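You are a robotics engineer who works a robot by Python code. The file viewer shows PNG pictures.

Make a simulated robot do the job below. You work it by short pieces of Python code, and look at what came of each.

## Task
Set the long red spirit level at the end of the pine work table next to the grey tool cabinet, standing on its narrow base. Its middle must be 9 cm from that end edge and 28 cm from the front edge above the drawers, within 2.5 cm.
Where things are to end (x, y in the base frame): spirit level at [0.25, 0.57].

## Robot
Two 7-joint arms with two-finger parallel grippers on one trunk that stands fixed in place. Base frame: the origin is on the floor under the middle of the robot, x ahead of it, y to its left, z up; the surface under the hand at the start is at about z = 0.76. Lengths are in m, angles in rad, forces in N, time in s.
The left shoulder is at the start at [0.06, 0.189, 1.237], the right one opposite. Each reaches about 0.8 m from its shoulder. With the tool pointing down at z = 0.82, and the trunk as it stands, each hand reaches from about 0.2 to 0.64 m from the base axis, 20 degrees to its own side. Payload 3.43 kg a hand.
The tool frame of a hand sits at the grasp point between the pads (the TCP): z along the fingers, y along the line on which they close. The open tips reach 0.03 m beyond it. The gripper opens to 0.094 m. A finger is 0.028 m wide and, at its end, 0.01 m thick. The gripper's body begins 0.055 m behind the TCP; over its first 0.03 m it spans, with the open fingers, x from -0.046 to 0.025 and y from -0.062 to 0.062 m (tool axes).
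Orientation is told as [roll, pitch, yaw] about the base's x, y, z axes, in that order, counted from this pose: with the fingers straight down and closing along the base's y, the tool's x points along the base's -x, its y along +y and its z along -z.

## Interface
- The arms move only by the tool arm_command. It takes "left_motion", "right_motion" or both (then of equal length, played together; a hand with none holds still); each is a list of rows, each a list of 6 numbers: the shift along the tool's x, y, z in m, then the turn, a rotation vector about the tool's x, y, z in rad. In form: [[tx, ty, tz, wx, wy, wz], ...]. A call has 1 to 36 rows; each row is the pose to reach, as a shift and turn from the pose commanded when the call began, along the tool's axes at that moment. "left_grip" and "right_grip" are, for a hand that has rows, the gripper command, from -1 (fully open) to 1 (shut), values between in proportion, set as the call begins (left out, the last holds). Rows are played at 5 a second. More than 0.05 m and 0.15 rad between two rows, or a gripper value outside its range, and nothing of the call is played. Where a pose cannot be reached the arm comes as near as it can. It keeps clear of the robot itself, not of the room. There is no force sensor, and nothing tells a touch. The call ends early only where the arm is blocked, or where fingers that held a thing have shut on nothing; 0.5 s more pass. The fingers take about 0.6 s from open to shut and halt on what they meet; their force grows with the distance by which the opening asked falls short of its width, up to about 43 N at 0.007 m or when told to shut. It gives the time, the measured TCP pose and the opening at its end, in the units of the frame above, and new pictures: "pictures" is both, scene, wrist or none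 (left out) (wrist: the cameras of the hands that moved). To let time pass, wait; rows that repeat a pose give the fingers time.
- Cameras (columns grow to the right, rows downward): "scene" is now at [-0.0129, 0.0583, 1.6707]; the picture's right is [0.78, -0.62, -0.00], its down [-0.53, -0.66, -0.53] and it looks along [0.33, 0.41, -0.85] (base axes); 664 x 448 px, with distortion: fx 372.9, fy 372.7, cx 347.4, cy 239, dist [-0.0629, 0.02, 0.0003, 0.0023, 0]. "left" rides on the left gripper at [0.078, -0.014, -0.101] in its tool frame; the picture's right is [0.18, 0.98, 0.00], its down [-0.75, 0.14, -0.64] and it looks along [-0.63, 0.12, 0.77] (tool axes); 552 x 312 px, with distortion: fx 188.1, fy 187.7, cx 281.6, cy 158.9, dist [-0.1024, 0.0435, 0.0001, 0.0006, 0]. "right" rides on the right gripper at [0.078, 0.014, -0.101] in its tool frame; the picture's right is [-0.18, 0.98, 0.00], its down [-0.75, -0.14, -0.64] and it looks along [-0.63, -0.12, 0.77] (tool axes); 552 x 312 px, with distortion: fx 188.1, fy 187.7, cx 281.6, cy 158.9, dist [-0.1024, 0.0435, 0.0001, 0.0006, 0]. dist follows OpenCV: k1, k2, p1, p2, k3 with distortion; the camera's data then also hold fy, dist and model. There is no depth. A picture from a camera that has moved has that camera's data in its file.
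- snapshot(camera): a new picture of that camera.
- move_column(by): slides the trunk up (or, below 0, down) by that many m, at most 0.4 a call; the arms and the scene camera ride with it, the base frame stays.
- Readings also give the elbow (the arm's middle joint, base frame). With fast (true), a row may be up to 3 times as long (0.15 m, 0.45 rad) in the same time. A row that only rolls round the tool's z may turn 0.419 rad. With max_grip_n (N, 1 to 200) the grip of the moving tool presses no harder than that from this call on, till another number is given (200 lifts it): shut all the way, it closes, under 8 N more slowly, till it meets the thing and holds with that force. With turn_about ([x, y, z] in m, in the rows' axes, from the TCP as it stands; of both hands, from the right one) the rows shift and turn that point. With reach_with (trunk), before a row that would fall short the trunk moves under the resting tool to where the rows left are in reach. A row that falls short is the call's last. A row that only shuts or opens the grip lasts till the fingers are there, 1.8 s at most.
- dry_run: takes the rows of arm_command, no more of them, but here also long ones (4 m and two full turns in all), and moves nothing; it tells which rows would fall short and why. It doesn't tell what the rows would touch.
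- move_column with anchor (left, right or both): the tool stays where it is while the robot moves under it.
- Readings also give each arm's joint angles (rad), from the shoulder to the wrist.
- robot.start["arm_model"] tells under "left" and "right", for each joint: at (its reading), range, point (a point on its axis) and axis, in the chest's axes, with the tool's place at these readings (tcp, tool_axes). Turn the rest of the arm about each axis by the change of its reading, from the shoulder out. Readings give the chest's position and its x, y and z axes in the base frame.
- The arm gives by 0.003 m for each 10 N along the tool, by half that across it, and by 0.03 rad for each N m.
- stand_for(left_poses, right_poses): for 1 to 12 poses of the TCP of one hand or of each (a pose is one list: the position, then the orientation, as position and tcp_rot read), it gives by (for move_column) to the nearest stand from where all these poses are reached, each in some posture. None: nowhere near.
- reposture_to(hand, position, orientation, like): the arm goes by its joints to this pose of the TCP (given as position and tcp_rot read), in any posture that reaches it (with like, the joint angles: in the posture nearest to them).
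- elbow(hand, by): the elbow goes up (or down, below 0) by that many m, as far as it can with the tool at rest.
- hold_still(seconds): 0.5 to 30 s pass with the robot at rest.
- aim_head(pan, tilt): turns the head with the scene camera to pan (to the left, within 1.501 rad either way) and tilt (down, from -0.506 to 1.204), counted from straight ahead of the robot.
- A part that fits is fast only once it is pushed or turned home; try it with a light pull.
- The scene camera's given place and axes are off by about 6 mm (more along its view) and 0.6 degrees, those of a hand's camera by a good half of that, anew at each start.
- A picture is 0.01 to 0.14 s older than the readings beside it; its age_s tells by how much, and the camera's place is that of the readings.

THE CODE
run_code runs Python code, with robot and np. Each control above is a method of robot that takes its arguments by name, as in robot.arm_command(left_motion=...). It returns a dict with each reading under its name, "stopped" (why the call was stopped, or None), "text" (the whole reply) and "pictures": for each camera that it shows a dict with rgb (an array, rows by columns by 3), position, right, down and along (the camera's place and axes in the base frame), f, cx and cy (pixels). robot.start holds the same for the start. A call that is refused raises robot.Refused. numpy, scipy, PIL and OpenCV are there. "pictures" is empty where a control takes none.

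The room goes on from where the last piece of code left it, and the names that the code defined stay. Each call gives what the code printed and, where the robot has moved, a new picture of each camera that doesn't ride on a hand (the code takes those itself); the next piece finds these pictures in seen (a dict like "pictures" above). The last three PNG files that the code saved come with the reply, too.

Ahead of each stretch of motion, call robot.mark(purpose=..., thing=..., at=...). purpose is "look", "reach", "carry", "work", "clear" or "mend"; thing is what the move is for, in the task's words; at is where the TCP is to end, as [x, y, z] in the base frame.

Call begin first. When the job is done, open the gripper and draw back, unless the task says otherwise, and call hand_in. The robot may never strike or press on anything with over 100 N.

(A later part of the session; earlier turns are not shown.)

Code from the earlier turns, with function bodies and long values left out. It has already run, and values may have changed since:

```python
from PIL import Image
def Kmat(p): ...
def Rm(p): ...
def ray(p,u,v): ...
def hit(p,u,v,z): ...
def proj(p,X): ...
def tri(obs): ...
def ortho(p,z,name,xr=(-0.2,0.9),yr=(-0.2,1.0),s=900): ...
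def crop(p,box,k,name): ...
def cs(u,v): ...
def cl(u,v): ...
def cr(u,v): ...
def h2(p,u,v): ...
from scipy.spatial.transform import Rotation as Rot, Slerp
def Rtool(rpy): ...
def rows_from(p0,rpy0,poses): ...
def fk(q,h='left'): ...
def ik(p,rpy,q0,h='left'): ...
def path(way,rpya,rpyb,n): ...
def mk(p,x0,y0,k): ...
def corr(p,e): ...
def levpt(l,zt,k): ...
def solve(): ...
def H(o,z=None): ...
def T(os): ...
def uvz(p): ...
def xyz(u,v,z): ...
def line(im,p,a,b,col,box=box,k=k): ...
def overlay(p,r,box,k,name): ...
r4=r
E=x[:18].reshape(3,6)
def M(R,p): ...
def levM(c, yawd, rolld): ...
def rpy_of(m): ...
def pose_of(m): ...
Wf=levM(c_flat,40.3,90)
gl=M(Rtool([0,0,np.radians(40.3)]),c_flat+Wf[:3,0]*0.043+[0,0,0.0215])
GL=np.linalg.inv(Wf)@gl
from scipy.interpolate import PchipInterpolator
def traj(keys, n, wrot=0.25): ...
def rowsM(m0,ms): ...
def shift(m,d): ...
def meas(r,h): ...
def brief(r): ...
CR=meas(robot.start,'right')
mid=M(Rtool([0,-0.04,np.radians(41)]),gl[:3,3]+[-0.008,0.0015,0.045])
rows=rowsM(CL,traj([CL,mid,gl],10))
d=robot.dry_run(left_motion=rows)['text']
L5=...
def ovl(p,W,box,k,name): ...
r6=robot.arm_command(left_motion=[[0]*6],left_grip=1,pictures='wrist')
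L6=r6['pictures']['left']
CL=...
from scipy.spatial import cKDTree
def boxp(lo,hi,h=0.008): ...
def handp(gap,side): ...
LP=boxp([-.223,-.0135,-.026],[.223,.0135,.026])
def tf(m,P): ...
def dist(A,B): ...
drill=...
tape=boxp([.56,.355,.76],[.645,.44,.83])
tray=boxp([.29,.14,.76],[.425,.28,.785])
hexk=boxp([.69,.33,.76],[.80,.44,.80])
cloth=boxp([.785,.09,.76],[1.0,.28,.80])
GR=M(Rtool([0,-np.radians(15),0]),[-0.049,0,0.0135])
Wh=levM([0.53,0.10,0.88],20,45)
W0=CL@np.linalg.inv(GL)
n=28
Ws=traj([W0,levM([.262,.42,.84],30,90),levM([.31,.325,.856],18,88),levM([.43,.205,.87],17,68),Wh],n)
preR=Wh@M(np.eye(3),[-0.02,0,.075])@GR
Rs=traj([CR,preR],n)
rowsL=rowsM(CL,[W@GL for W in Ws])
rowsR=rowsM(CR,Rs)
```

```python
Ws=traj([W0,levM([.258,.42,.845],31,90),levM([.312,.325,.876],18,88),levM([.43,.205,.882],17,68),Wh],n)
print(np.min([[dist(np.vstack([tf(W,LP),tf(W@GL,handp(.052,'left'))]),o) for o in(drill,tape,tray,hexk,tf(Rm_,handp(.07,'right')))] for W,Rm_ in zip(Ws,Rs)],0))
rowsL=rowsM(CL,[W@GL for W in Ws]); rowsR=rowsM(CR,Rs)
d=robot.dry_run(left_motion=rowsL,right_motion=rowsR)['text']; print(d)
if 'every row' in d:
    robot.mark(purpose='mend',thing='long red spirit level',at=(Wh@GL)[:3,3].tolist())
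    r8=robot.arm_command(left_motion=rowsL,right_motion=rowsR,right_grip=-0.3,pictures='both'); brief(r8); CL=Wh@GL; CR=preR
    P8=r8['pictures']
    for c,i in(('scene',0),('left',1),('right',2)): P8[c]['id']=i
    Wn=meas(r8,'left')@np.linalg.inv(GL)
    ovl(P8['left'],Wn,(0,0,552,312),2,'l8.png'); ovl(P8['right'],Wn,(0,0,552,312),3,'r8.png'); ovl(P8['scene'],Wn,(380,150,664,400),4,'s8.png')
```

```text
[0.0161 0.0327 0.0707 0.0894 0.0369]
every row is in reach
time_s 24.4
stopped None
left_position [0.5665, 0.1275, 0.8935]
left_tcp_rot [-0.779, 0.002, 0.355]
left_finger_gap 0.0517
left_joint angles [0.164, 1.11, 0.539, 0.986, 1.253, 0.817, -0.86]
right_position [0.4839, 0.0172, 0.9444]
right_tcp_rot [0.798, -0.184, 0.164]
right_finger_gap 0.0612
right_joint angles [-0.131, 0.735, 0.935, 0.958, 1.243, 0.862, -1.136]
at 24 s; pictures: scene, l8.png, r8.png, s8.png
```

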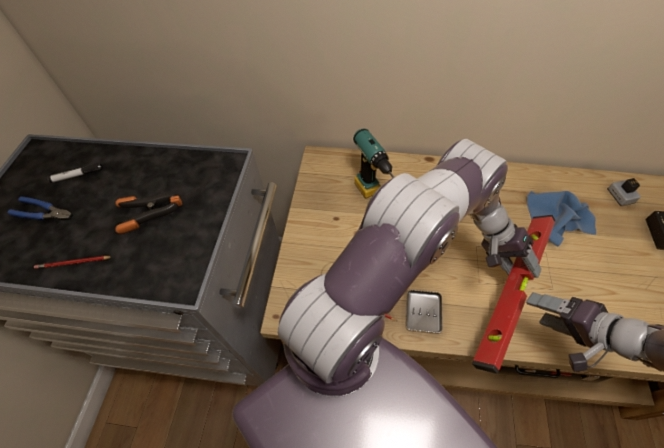

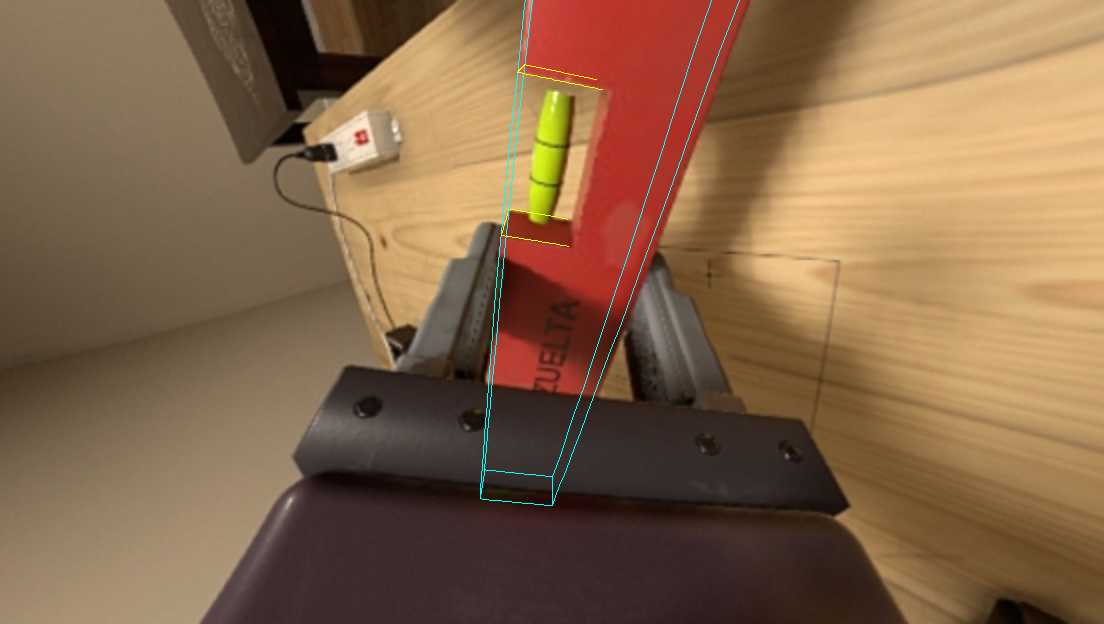

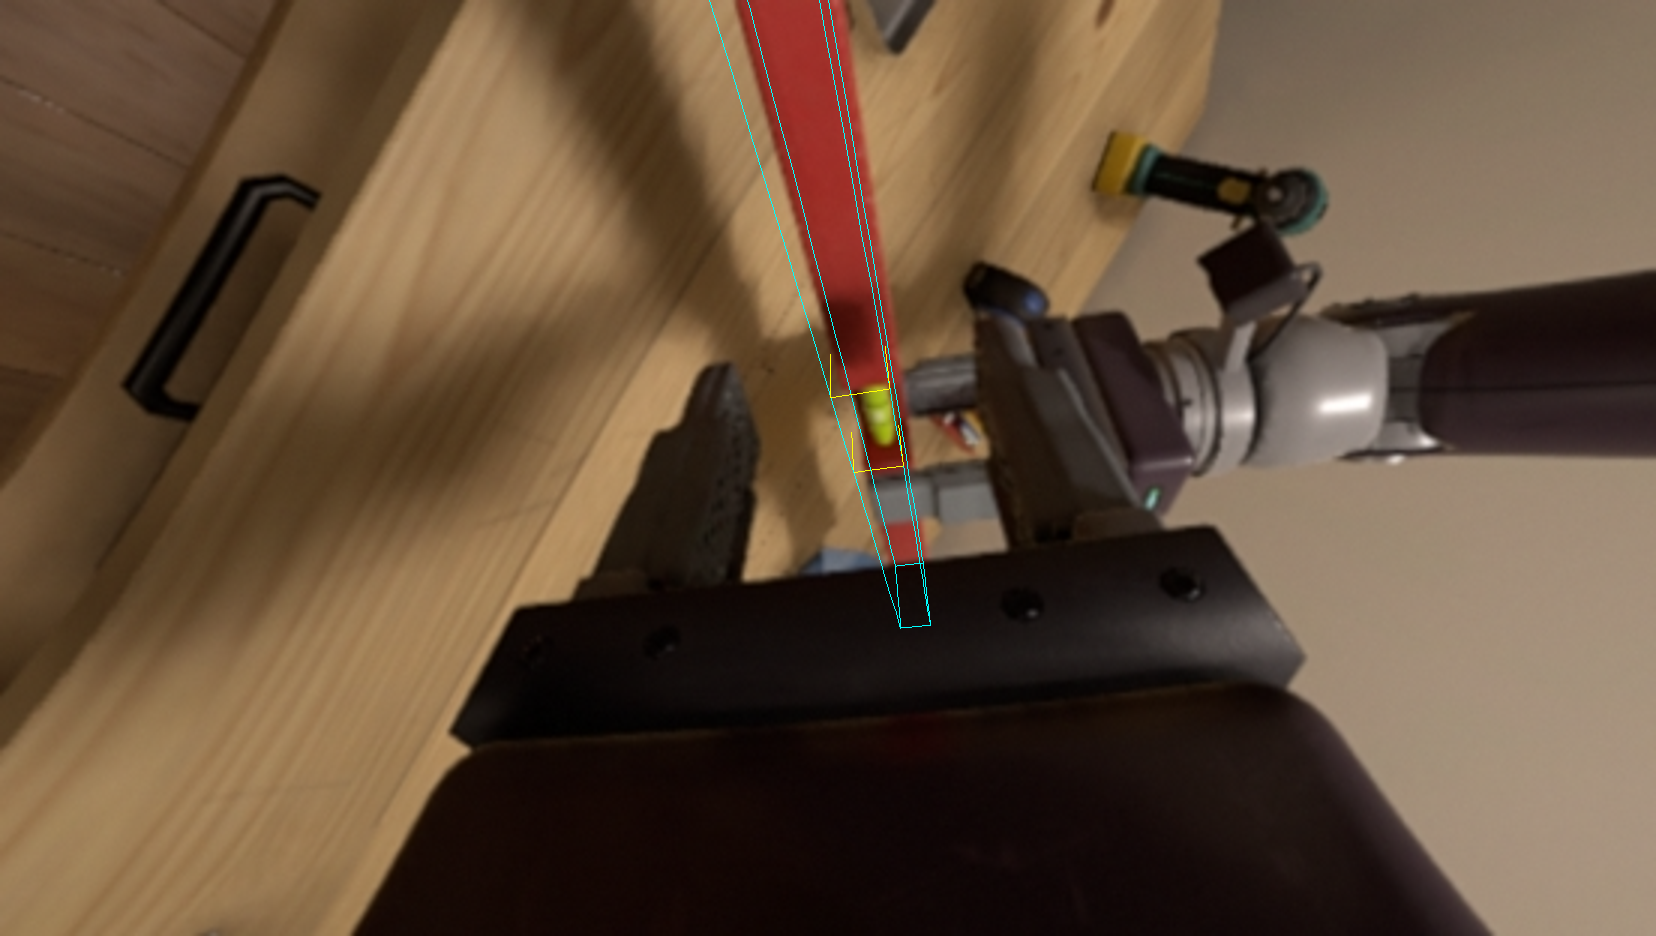

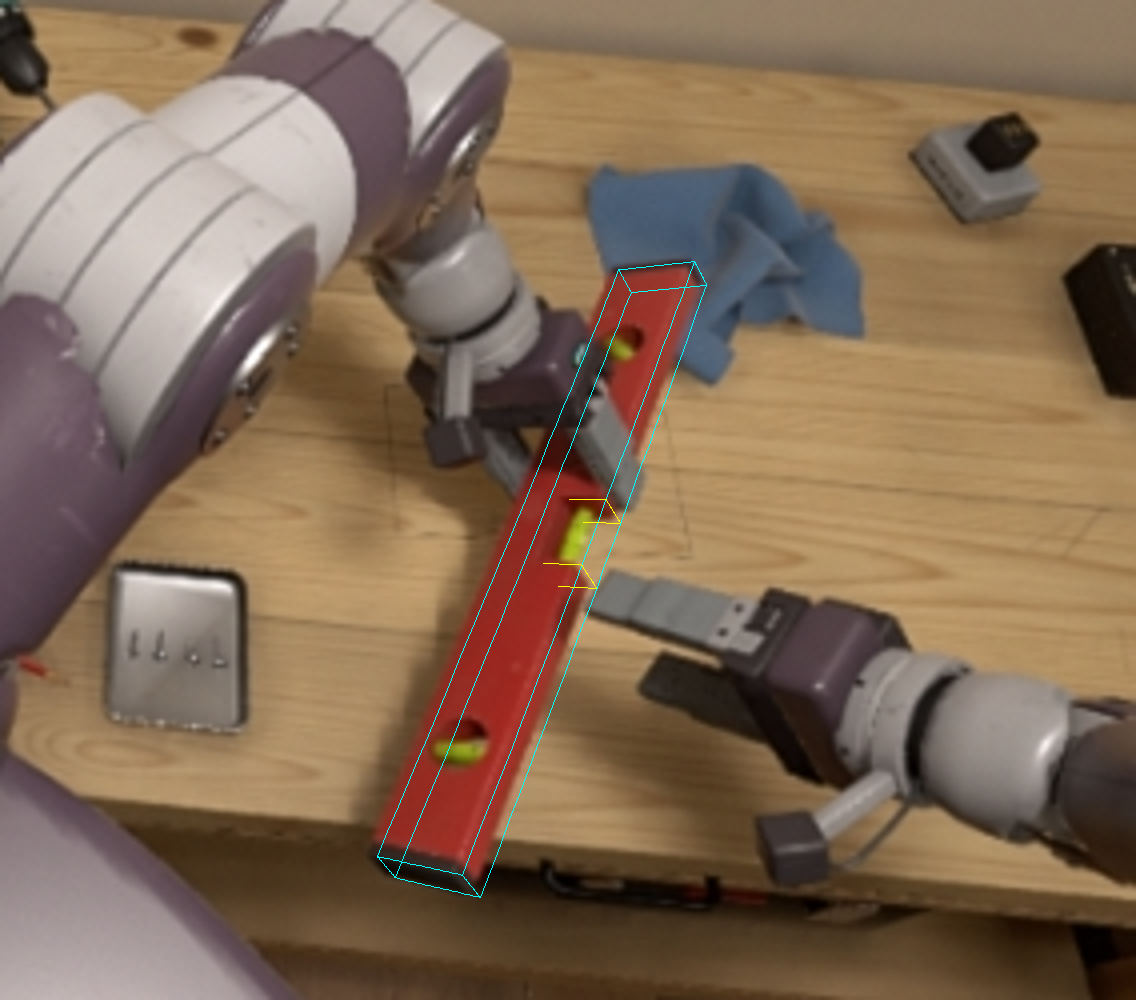

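```python
R8=P8['right']
im=np.array(Image.fromarray(R8['rgb']).crop((200,0,400,210)).resize((1200,1260),Image.BICUBIC)); Image.fromarray((255*(im/255.)**0.65).astype(np.uint8)).save('c8.png')
mr=meas(r8,'right'); print('cam in tool',mr[:3,:3].T@(R8['position']-mr[:3,3]))
print('level in right tool (model)',np.linalg.inv(mr)@Wn)
print('cmd-meas L',np.linalg.inv(Wh)@Wn); print('cmd-meas R',np.linalg.inv(CR)@mr)
```

```text
cam in tool [ 0.078   0.0135 -0.1018]
level in right tool (model) [[-0.9649 -0.0004 -0.2627 -0.047 ]
 [ 0.0025  0.9999 -0.0109 -0.0039]
 [ 0.2627 -0.0112 -0.9648  0.1048]
 [ 0.      0.      0.      1.    ]]
cmd-meas L [[ 1.     -0.0027  0.0056  0.0008]
 [ 0.0028  1.     -0.0064 -0.0026]
 [-0.0056  0.0064  1.      0.0002]
 [ 0.      0.      0.      1.    ]]
cmd-meas R [[ 1.      0.0015  0.0016  0.0023]
 [-0.0015  1.     -0.0043  0.0017]
 [-0.0016  0.0043  1.     -0.0016]
 [ 0.      0.      0.      1.    ]]
at 24 s; pictures: c8.png
```

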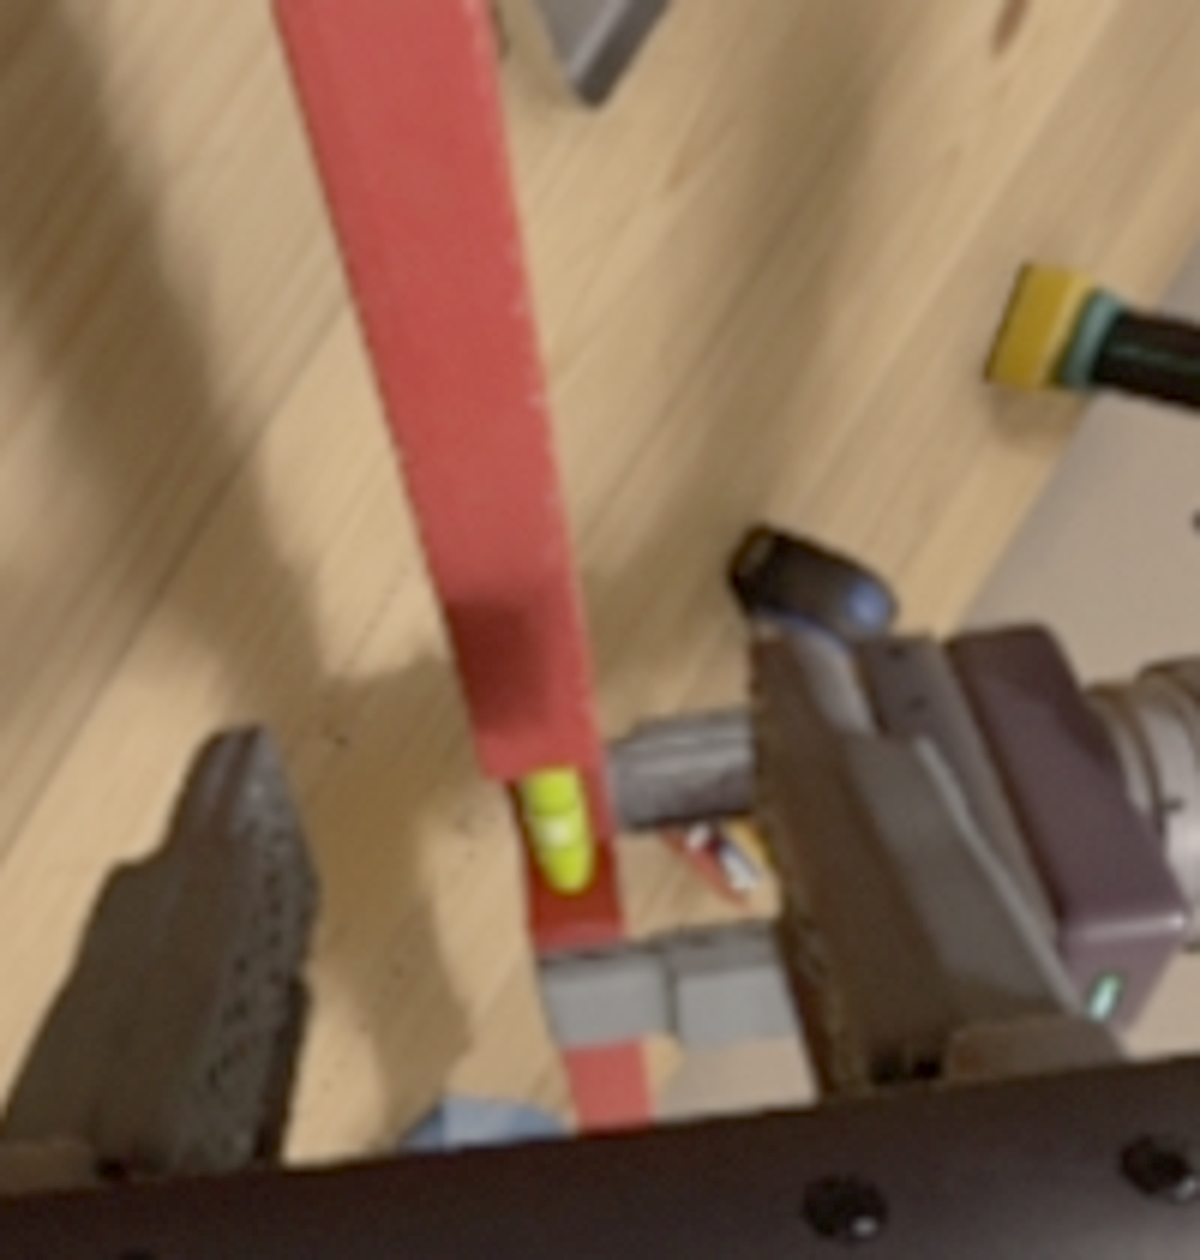

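```python
c8=mk(R8,200,0,6)
for pc in (R8,corr(R8,E)):
    o=mr[:3,:3].T@(pc['position']-mr[:3,3]); D=lambda uv: mr[:3,:3].T@ray(pc,*c8(*uv)[1:])
    tips=[o+D(uv)*(0.03-o[2])/D(uv)[2] for uv in[(268,724),(750,636)]]; print('tips',tips,'mid y',(tips[0][1]+tips[1][1])/2)
    A=np.linalg.inv(mr)@Wn; nz=A[:3,2]; p_=A[:3,3]+0.025*nz
    for pr in [((274,2),(488,2)),((378,380),(545,380)),((484,781),(604,764)),((533,952),(625,940)),((580,1130),(653,1122))]:
        q=[o+D(uv)*((p_-o)@nz)/(D(uv)@nz) for uv in pr]; m=(q[0]+q[1])/2
        print('  s',round((m-A[:3,3])@A[:3,0],4),'y',round(m[1],4),'w',round(q[1][1]-q[0][1],4))
```

```text
tips [array([ 0.0138, -0.0285,  0.03  ]), array([0.0147, 0.0341, 0.03  ])] mid y 0.0028136001506414814
  s -0.1435 y 0.0032 w 0.0212
  s -0.1027 y 0.0033 w 0.021
  s -0.0289 y 0.0033 w 0.0216
  s 0.026 y 0.0032 w 0.0202
  s 0.1165 y 0.0034 w 0.0207
tips [array([ 0.0119, -0.0307,  0.03  ]), array([0.0129, 0.0312, 0.03  ])] mid y 0.00027881052267242704
  s -0.1407 y 0.0005 w 0.0211
  s -0.1001 y 0.0006 w 0.0209
  s -0.0267 y 0.0005 w 0.0215
  s 0.0279 y 0.0003 w 0.0201
  s 0.1179 y 0.0004 w 0.0206
at 24 s; pictures: none, as the robot has not moved
```

```python
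gR=Wh@M(np.eye(3),[0.002,0.0005,0])@GR
rows=rowsM(CR,traj([CR,gR],7))
d=robot.dry_run(right_motion=rows)['text']; print(d)
if 'every row' in d:
    robot.mark(purpose='mend',thing='long red spirit level',at=gR[:3,3].tolist())
    r9=robot.arm_command(right_motion=rows,pictures='wrist'); brief(r9); CR=gR
    err=np.linalg.inv(gR)@meas(r9,'right'); print(err[:3,3])
    if r9['stopped'] is None and np.linalg.norm(err[:3,3])<0.005:
        r10=robot.arm_command(right_motion=[[0]*6],right_grip=1,pictures='both'); brief(r10)
        R10=r10['pictures']['right']; R10['id']=2; L10=robot.snapshot(camera='left')['pictures']['left']; L10['id']=1
        crop(R10,(0,0,552,312),2,'r10.png'); crop(L10,(0,0,552,312),2,'l10.png'); crop(r10['pictures']['scene'],(440,190,620,390),5,'s10.png')
```

```text
every row is in reach
time_s 26.2
stopped None
left_position [0.5665, 0.1277, 0.8935]
left_tcp_rot [-0.779, 0.002, 0.355]
left_finger_gap 0.0517
left_joint angles [0.164, 1.11, 0.541, 0.986, 1.253, 0.815, -0.86]
right_position [0.4868, 0.0735, 0.8904]
right_tcp_rot [0.798, -0.184, 0.164]
right_finger_gap 0.0612
right_joint angles [-0.258, 0.967, 0.874, 0.789, 1.339, 0.803, -1.114]
[ 0.0023 -0.0003 -0.0017]
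time_s 27.1
stopped None
left_position [0.5669, 0.1276, 0.8933]
left_tcp_rot [-0.782, 0.001, 0.354]
left_finger_gap 0.0517
left_joint angles [0.164, 1.112, 0.539, 0.984, 1.255, 0.815, -0.86]
right_position [0.4878, 0.0729, 0.8909]
right_tcp_rot [0.8, -0.185, 0.166]
right_finger_gap 0.0263
right_joint angles [-0.258, 0.97, 0.871, 0.785, 1.339, 0.806, -1.114]
at 27 s; pictures: scene, r10.png, l10.png, s10.png
```

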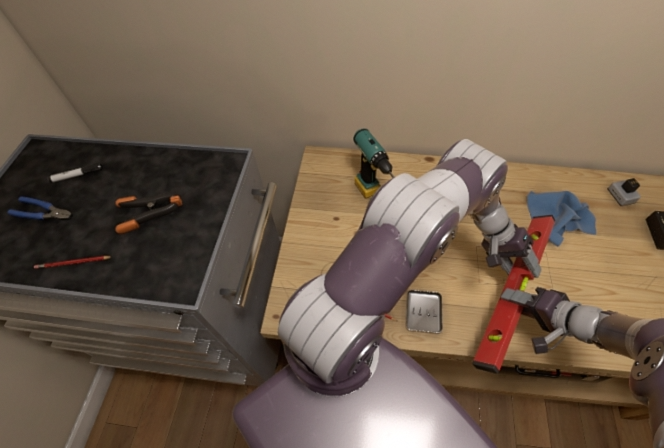

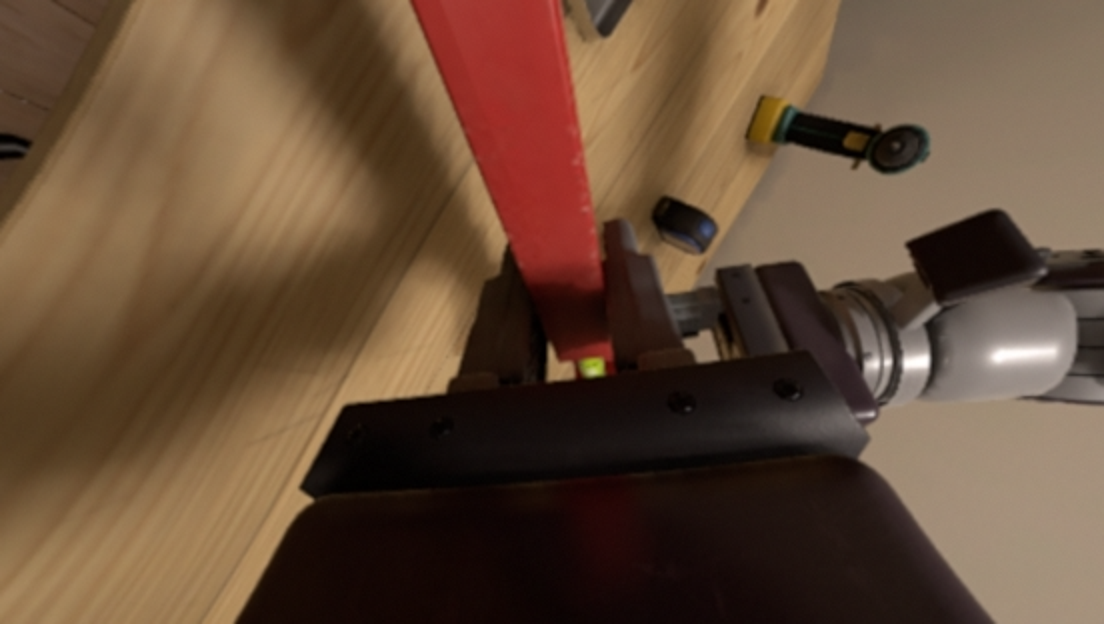

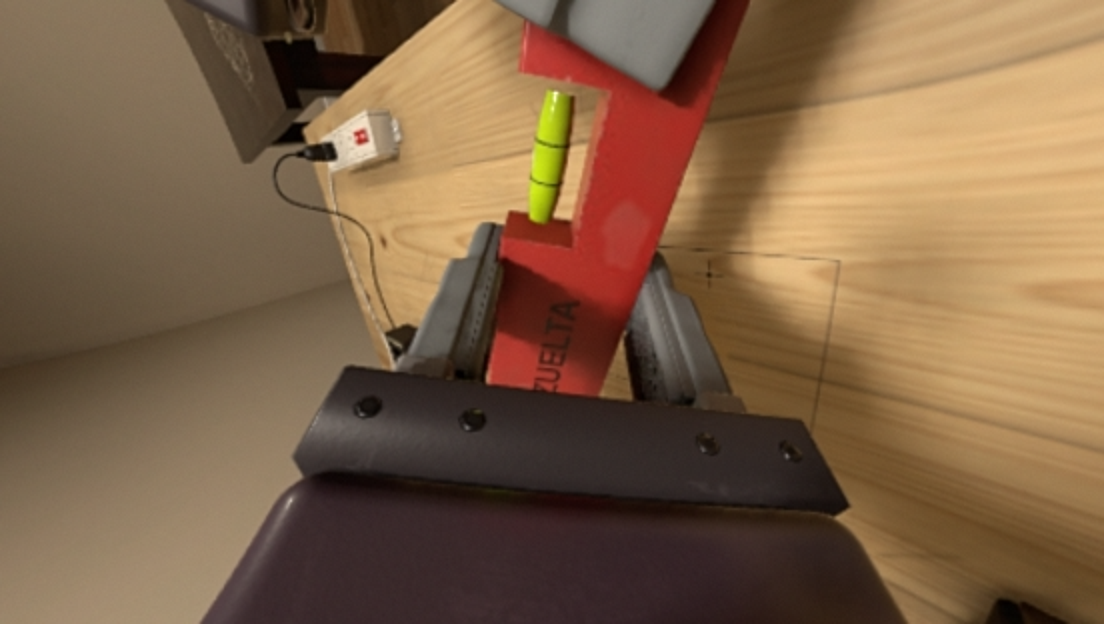

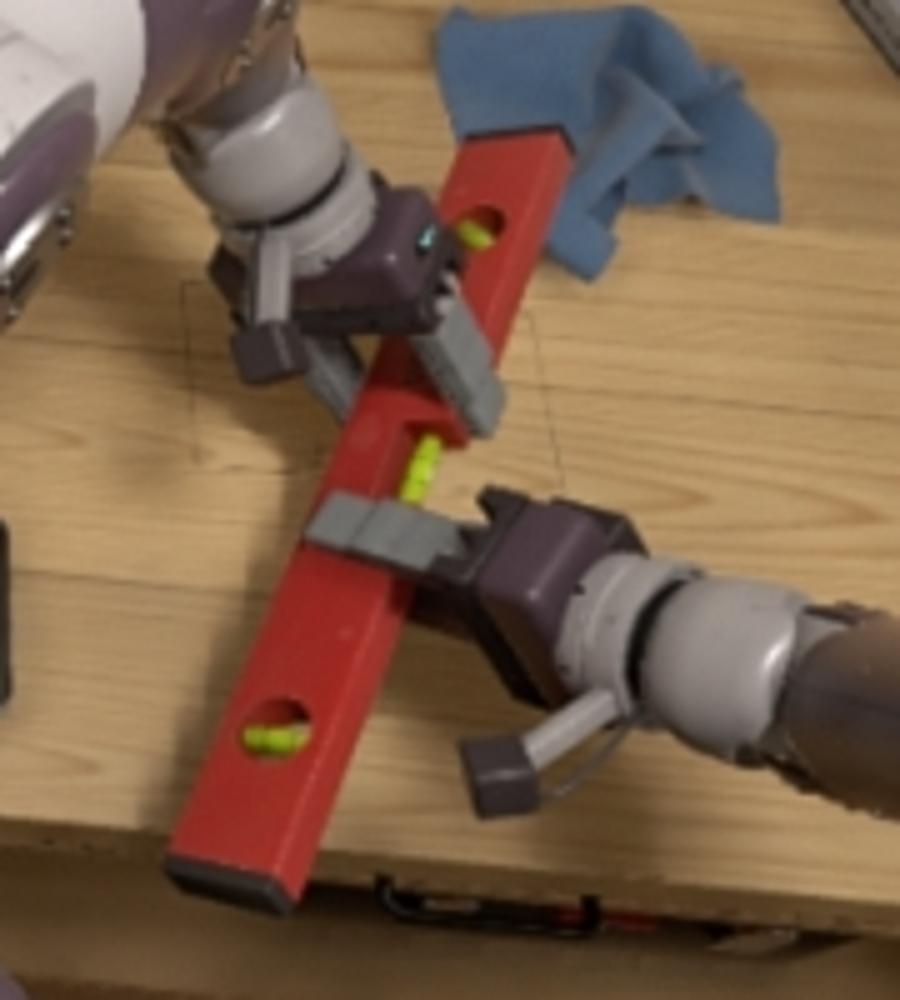

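```python
mr=meas(r10,'right'); Wn=meas(r10,'left')@np.linalg.inv(GL); print('right tcp in level',(np.linalg.inv(Wn)@mr)[:3,3], np.degrees(rpy_of(np.linalg.inv(Wn)@mr)))
pc=corr(L10,E); Wi=np.linalg.inv(Wn); o=tf(Wi,pc['position'][None])[0]
for uv,N in (((660,93),0.0235),((518,73),0.0108),((716,80),0.0108)):
    dd=Wi[:3,:3]@ray(pc,*h2(L10,*uv)[1:]); print(uv,o+dd*(N-o[1])/dd[1])
GR2=M(Rtool([0,-np.radians(15),0]),[-0.049,0,0.0145])
Wd=levM([0.585,0.165,0.7825],30,0); Wr0=CR@np.linalg.inv(GR2)
waitL=M(Rtool([0,0,np.radians(30)]),[0.495,0.325,0.93])
n=20
Ls=traj([CL,CL@M(np.eye(3),[0,0,-0.05]),M(Rtool([-0.4,0,np.radians(25)]),[0.52,0.26,0.945]),waitL],16); Ls+= [Ls[-1]]*4
Wr=[Wr0]*2+traj([Wr0,levM([0.565,0.14,0.855],26,14),shift(Wd,[0,0,0.028]),Wd],18)
for l,W in zip(Ls,Wr):
    A=np.vstack([tf(W,LP),tf(W@GR2,handp(.027,'right'))]); B=tf(l,handp(.075,'left'))
    print(W[:3,3].round(3),[round(float(dist(A,o)),3) for o in(B,tape,tray,hexk,cloth)],[round(float(dist(B,o)),3) for o in(drill,tape)])
rowsL=rowsM(CL,Ls); rowsR=rowsM(CR,[W@GR2 for W in Wr])
print(robot.dry_run(left_motion=rowsL,right_motion=rowsR)['text'])
```

```text
right tcp in level [-0.0502  0.0029  0.0152] [ -0.3686 -15.1085   0.1032]
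(660, 93) [-0.0273  0.0235 -0.01  ]
(518, 73) [-0.0237  0.0108  0.0246]
(716, 80) [-0.0322  0.0108 -0.0266]
[0.532 0.102 0.88 ] [0.01, 0.176, 0.092, 0.144, 0.07] [0.178, 0.136]
[0.532 0.102 0.88 ] [0.009, 0.176, 0.092, 0.144, 0.07] [0.177, 0.137]
[0.532 0.102 0.88 ] [0.01, 0.176, 0.092, 0.144, 0.07] [0.178, 0.139]
[0.533 0.104 0.88 ] [0.029, 0.174, 0.092, 0.141, 0.068] [0.174, 0.136]
[0.535 0.106 0.879] [0.042, 0.171, 0.092, 0.138, 0.067] [0.165, 0.128]
[0.538 0.109 0.878] [0.054, 0.168, 0.09, 0.133, 0.064] [0.154, 0.126]
[0.542 0.113 0.876] [0.06, 0.164, 0.088, 0.127, 0.06] [0.149, 0.122]
[0.546 0.118 0.874] [0.063, 0.159, 0.084, 0.119, 0.056] [0.145, 0.108]
[0.551 0.123 0.87 ] [0.067, 0.154, 0.079, 0.11, 0.05] [0.138, 0.099]
[0.556 0.129 0.865] [0.071, 0.148, 0.074, 0.101, 0.044] [0.126, 0.094]
[0.561 0.135 0.86 ] [0.075, 0.143, 0.068, 0.09, 0.037] [0.115, 0.094]
[0.566 0.142 0.854] [0.076, 0.138, 0.063, 0.079, 0.03] [0.106, 0.096]
[0.572 0.148 0.846] [0.075, 0.133, 0.057, 0.068, 0.022] [0.099, 0.097]
[0.577 0.155 0.838] [0.071, 0.128, 0.052, 0.057, 0.014] [0.094, 0.098]
[0.582 0.161 0.828] [0.064, 0.124, 0.048, 0.048, 0.005] [0.092, 0.097]
[0.585 0.165 0.816] [0.058, 0.121, 0.045, 0.043, 0.002] [0.091, 0.096]
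[0.585 0.165 0.802] [0.061, 0.121, 0.045, 0.042, 0.001] [0.091, 0.096]
[0.585 0.165 0.792] [0.065, 0.121, 0.045, 0.042, 0.001] [0.091, 0.096]
[0.585 0.165 0.785] [0.069, 0.121, 0.045, 0.042, 0.001] [0.091, 0.096]
[0.585 0.165 0.782] [0.069, 0.121, 0.045, 0.042, 0.001] [0.091, 0.096]
every row is in reach
at 27 s; pictures: scene
```

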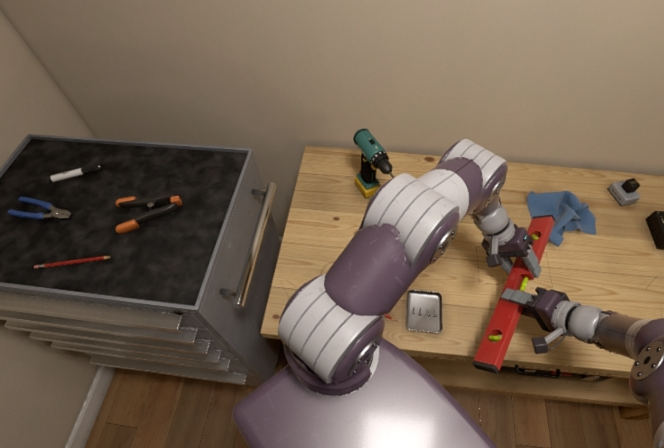

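```python
Wd=levM([0.584,0.165,0.7835],32,0)
waitL=M(Rtool([0,0,np.radians(32)]),[0.495,0.325,0.93])
Ls=traj([CL,CL@M(np.eye(3),[0,0,-0.05]),M(Rtool([-0.4,0,np.radians(26)]),[0.52,0.26,0.945]),waitL],16); Ls+= [Ls[-1]]*4
Wr=[Wr0]*2+traj([Wr0,levM([0.565,0.14,0.855],27,14),shift(Wd,[0,0,0.028]),Wd],18)
rowsL=rowsM(CL,Ls); rowsR=rowsM(CR,[W@GR2 for W in Wr])
d=robot.dry_run(left_motion=rowsL,right_motion=rowsR)['text']; print(d)
if 'every row' in d:
    robot.mark(purpose='mend',thing='long red spirit level',at=(Wd@GR2)[:3,3].tolist())
    r=robot.arm_command(left_motion=[[0]*6],left_grip=-0.6); print(r['stopped'],r['left_finger_gap'],r['right_finger_gap'])
    if r['stopped'] is None and r['left_finger_gap']>0.07 and r['right_finger_gap']>0.02:
        r11=robot.arm_command(left_motion=rowsL,right_motion=rowsR,pictures='both'); brief(r11); CL=waitL; CR=Wd@GR2
        P11=r11['pictures']
        for c,i in(('scene',0),('left',1),('right',2)): P11[c]['id']=i
        Wn=meas(r11,'right')@np.linalg.inv(GR2); print(Wn)
        ovl(P11['left'],Wn,(0,0,552,312),2,'l11.png'); crop(P11['right'],(0,0,552,312),2,'r11.png'); ovl(P11['scene'],Wn,(380,150,664,400),4,'s11.png')
```

```text
every row is in reach
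None 0.0755 0.0263
time_s 32.1
stopped None
left_position [0.495, 0.3259, 0.9287]
left_tcp_rot [0.002, -0.002, 0.556]
left_finger_gap 0.0755
left_joint angles [0.3, 0.89, 0.389, 1.326, -0.007, 0.532, 0.262]
right_position [0.5418, 0.1383, 0.8031]
right_tcp_rot [-0.005, -0.262, 0.564]
right_finger_gap 0.0263
right_joint angles [-0.6, 1.632, 0.134, 0.567, -0.026, 0.546, 0.061]
[[ 0.8458 -0.5335 -0.0027  0.5833]
 [ 0.5335  0.8458  0.004   0.1644]
 [ 0.0002 -0.0048  1.      0.7886]
 [ 0.      0.      0.      1.    ]]
at 32 s; pictures: scene, l11.png, r11.png, s11.png
```

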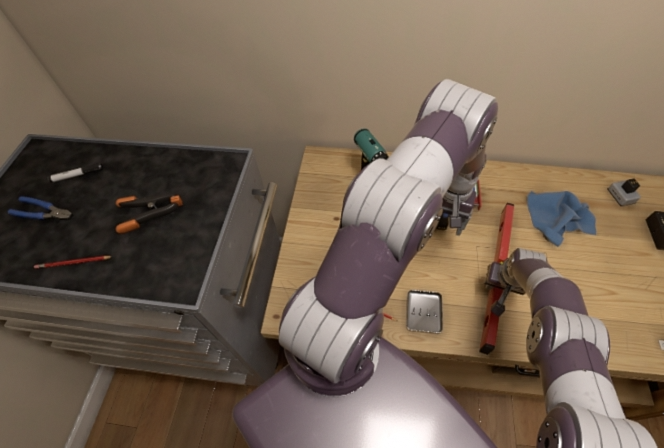

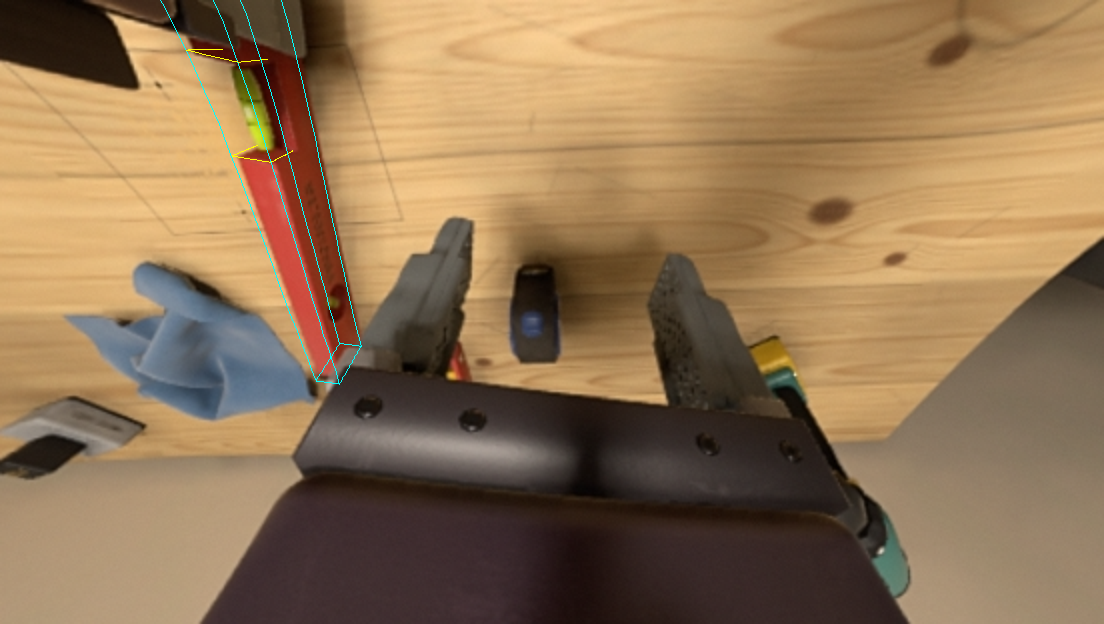

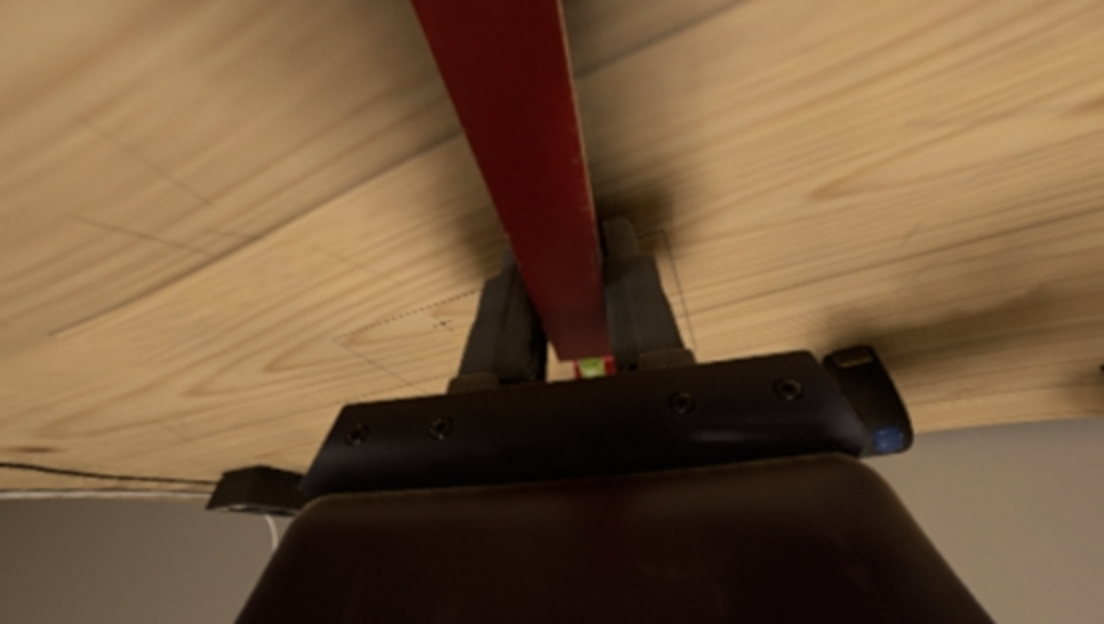

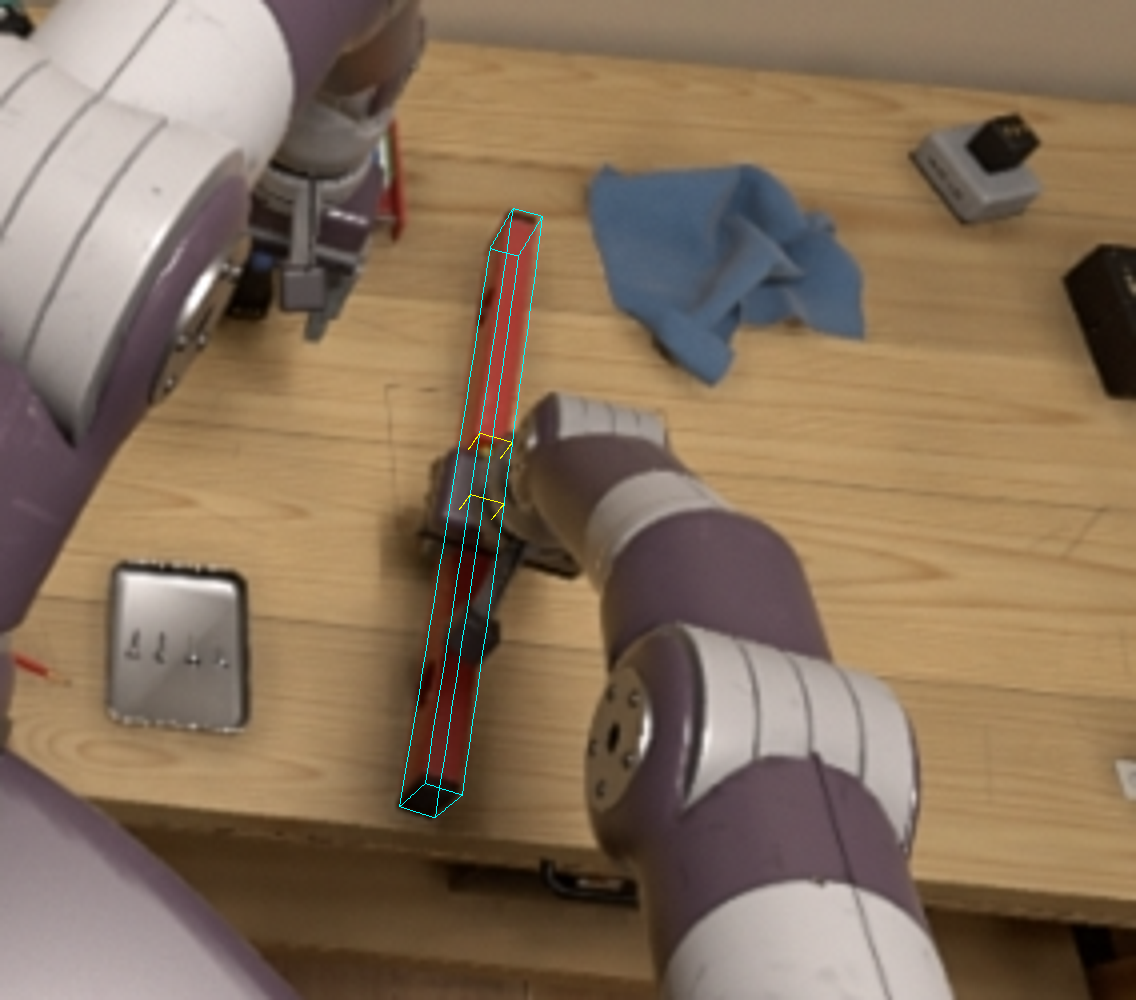

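```python
Ws_=levM([0.583,0.1642,0.786],32.2,0)
GL2=M(Rtool([0,0,0]),[-0.037,0,0.0105]); g2=Ws_@GL2; pre2=shift(g2,[0,0,0.06])
parkR=M(Rtool([0,0,np.radians(10)]),[0.44,-0.13,0.97])
Rs=traj([CR,CR@M(np.eye(3),[0,0,-0.07]),M(Rtool([0,-0.15,np.radians(24)]),[0.495,0.04,0.93]),parkR],14); Rs+=[Rs[-1]]*4
Ls=[CL]*5+traj([CL,shift(g2,[-0.015,0.05,0.105]),pre2],13)
for l,rr in zip(Ls,Rs):
    A=tf(rr,handp(.066,'right')); B=tf(l,handp(.075,'left')); print([round(float(v),3) for v in (dist(A,B),dist(A,tf(Ws_,LP)),dist(B,tf(Ws_,LP)))],end=' ')
rowsL=rowsM(CL,Ls); rowsR=rowsM(CR,Rs)
d=robot.dry_run(left_motion=rowsL,right_motion=rowsR)['text']; print(d)
if 'every row' in d:
    robot.mark(purpose='mend',thing='long red spirit level',at=g2[:3,3].tolist())
    r=robot.arm_command(right_motion=[[0]*6],right_grip=-0.5); print(r['stopped'],r['right_finger_gap'],r['right_position'])
    if r['stopped'] is None and r['right_finger_gap']>0.06:
        r12=robot.arm_command(left_motion=rowsL,right_motion=rowsR,right_grip=-1,left_grip=-0.3,pictures='both'); brief(r12); CL=pre2; CR=parkR
        P12=r12['pictures']
        for c,i in(('scene',0),('left',1),('right',2)): P12[c]['id']=i
        ovl(P12['left'],Ws_,(100,0,460,240),4,'l12.png'); ovl(P12['scene'],Ws_,(240,120,600,400),3,'s12.png')
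```

```text
[0.068, 0.019, 0.146] [0.062, 0.018, 0.146] [0.06, 0.018, 0.146] [0.064, 0.034, 0.146] [0.082, 0.053, 0.146] [0.106, 0.071, 0.144] [0.129, 0.086, 0.136] [0.15, 0.102, 0.125] [0.162, 0.119, 0.11] [0.169, 0.135, 0.095] [0.173, 0.15, 0.08] [0.172, 0.163, 0.068] [0.165, 0.172, 0.059] [0.152, 0.176, 0.048] [0.139, 0.176, 0.036] [0.131, 0.176, 0.029] [0.127, 0.176, 0.028] [0.125, 0.176, 0.028] every row is in reach
None 0.0702 [0.5416, 0.1365, 0.8]
time_s 36.9
stopped None
left_position [0.5515, 0.1441, 0.8544]
left_tcp_rot [0.003, 0.0, 0.559]
left_finger_gap 0.0616
left_joint angles [-0.093, 1.223, 0.302, 1.014, -0.005, 0.604, 0.656]
right_position [0.4396, -0.1342, 0.9724]
right_tcp_rot [0.001, -0.001, 0.179]
right_finger_gap 0.094
right_joint angles [-0.147, 0.536, 0.583, 1.606, 0.0, 0.412, -0.033]
at 37 s; pictures: scene, l12.png, s12.png
```

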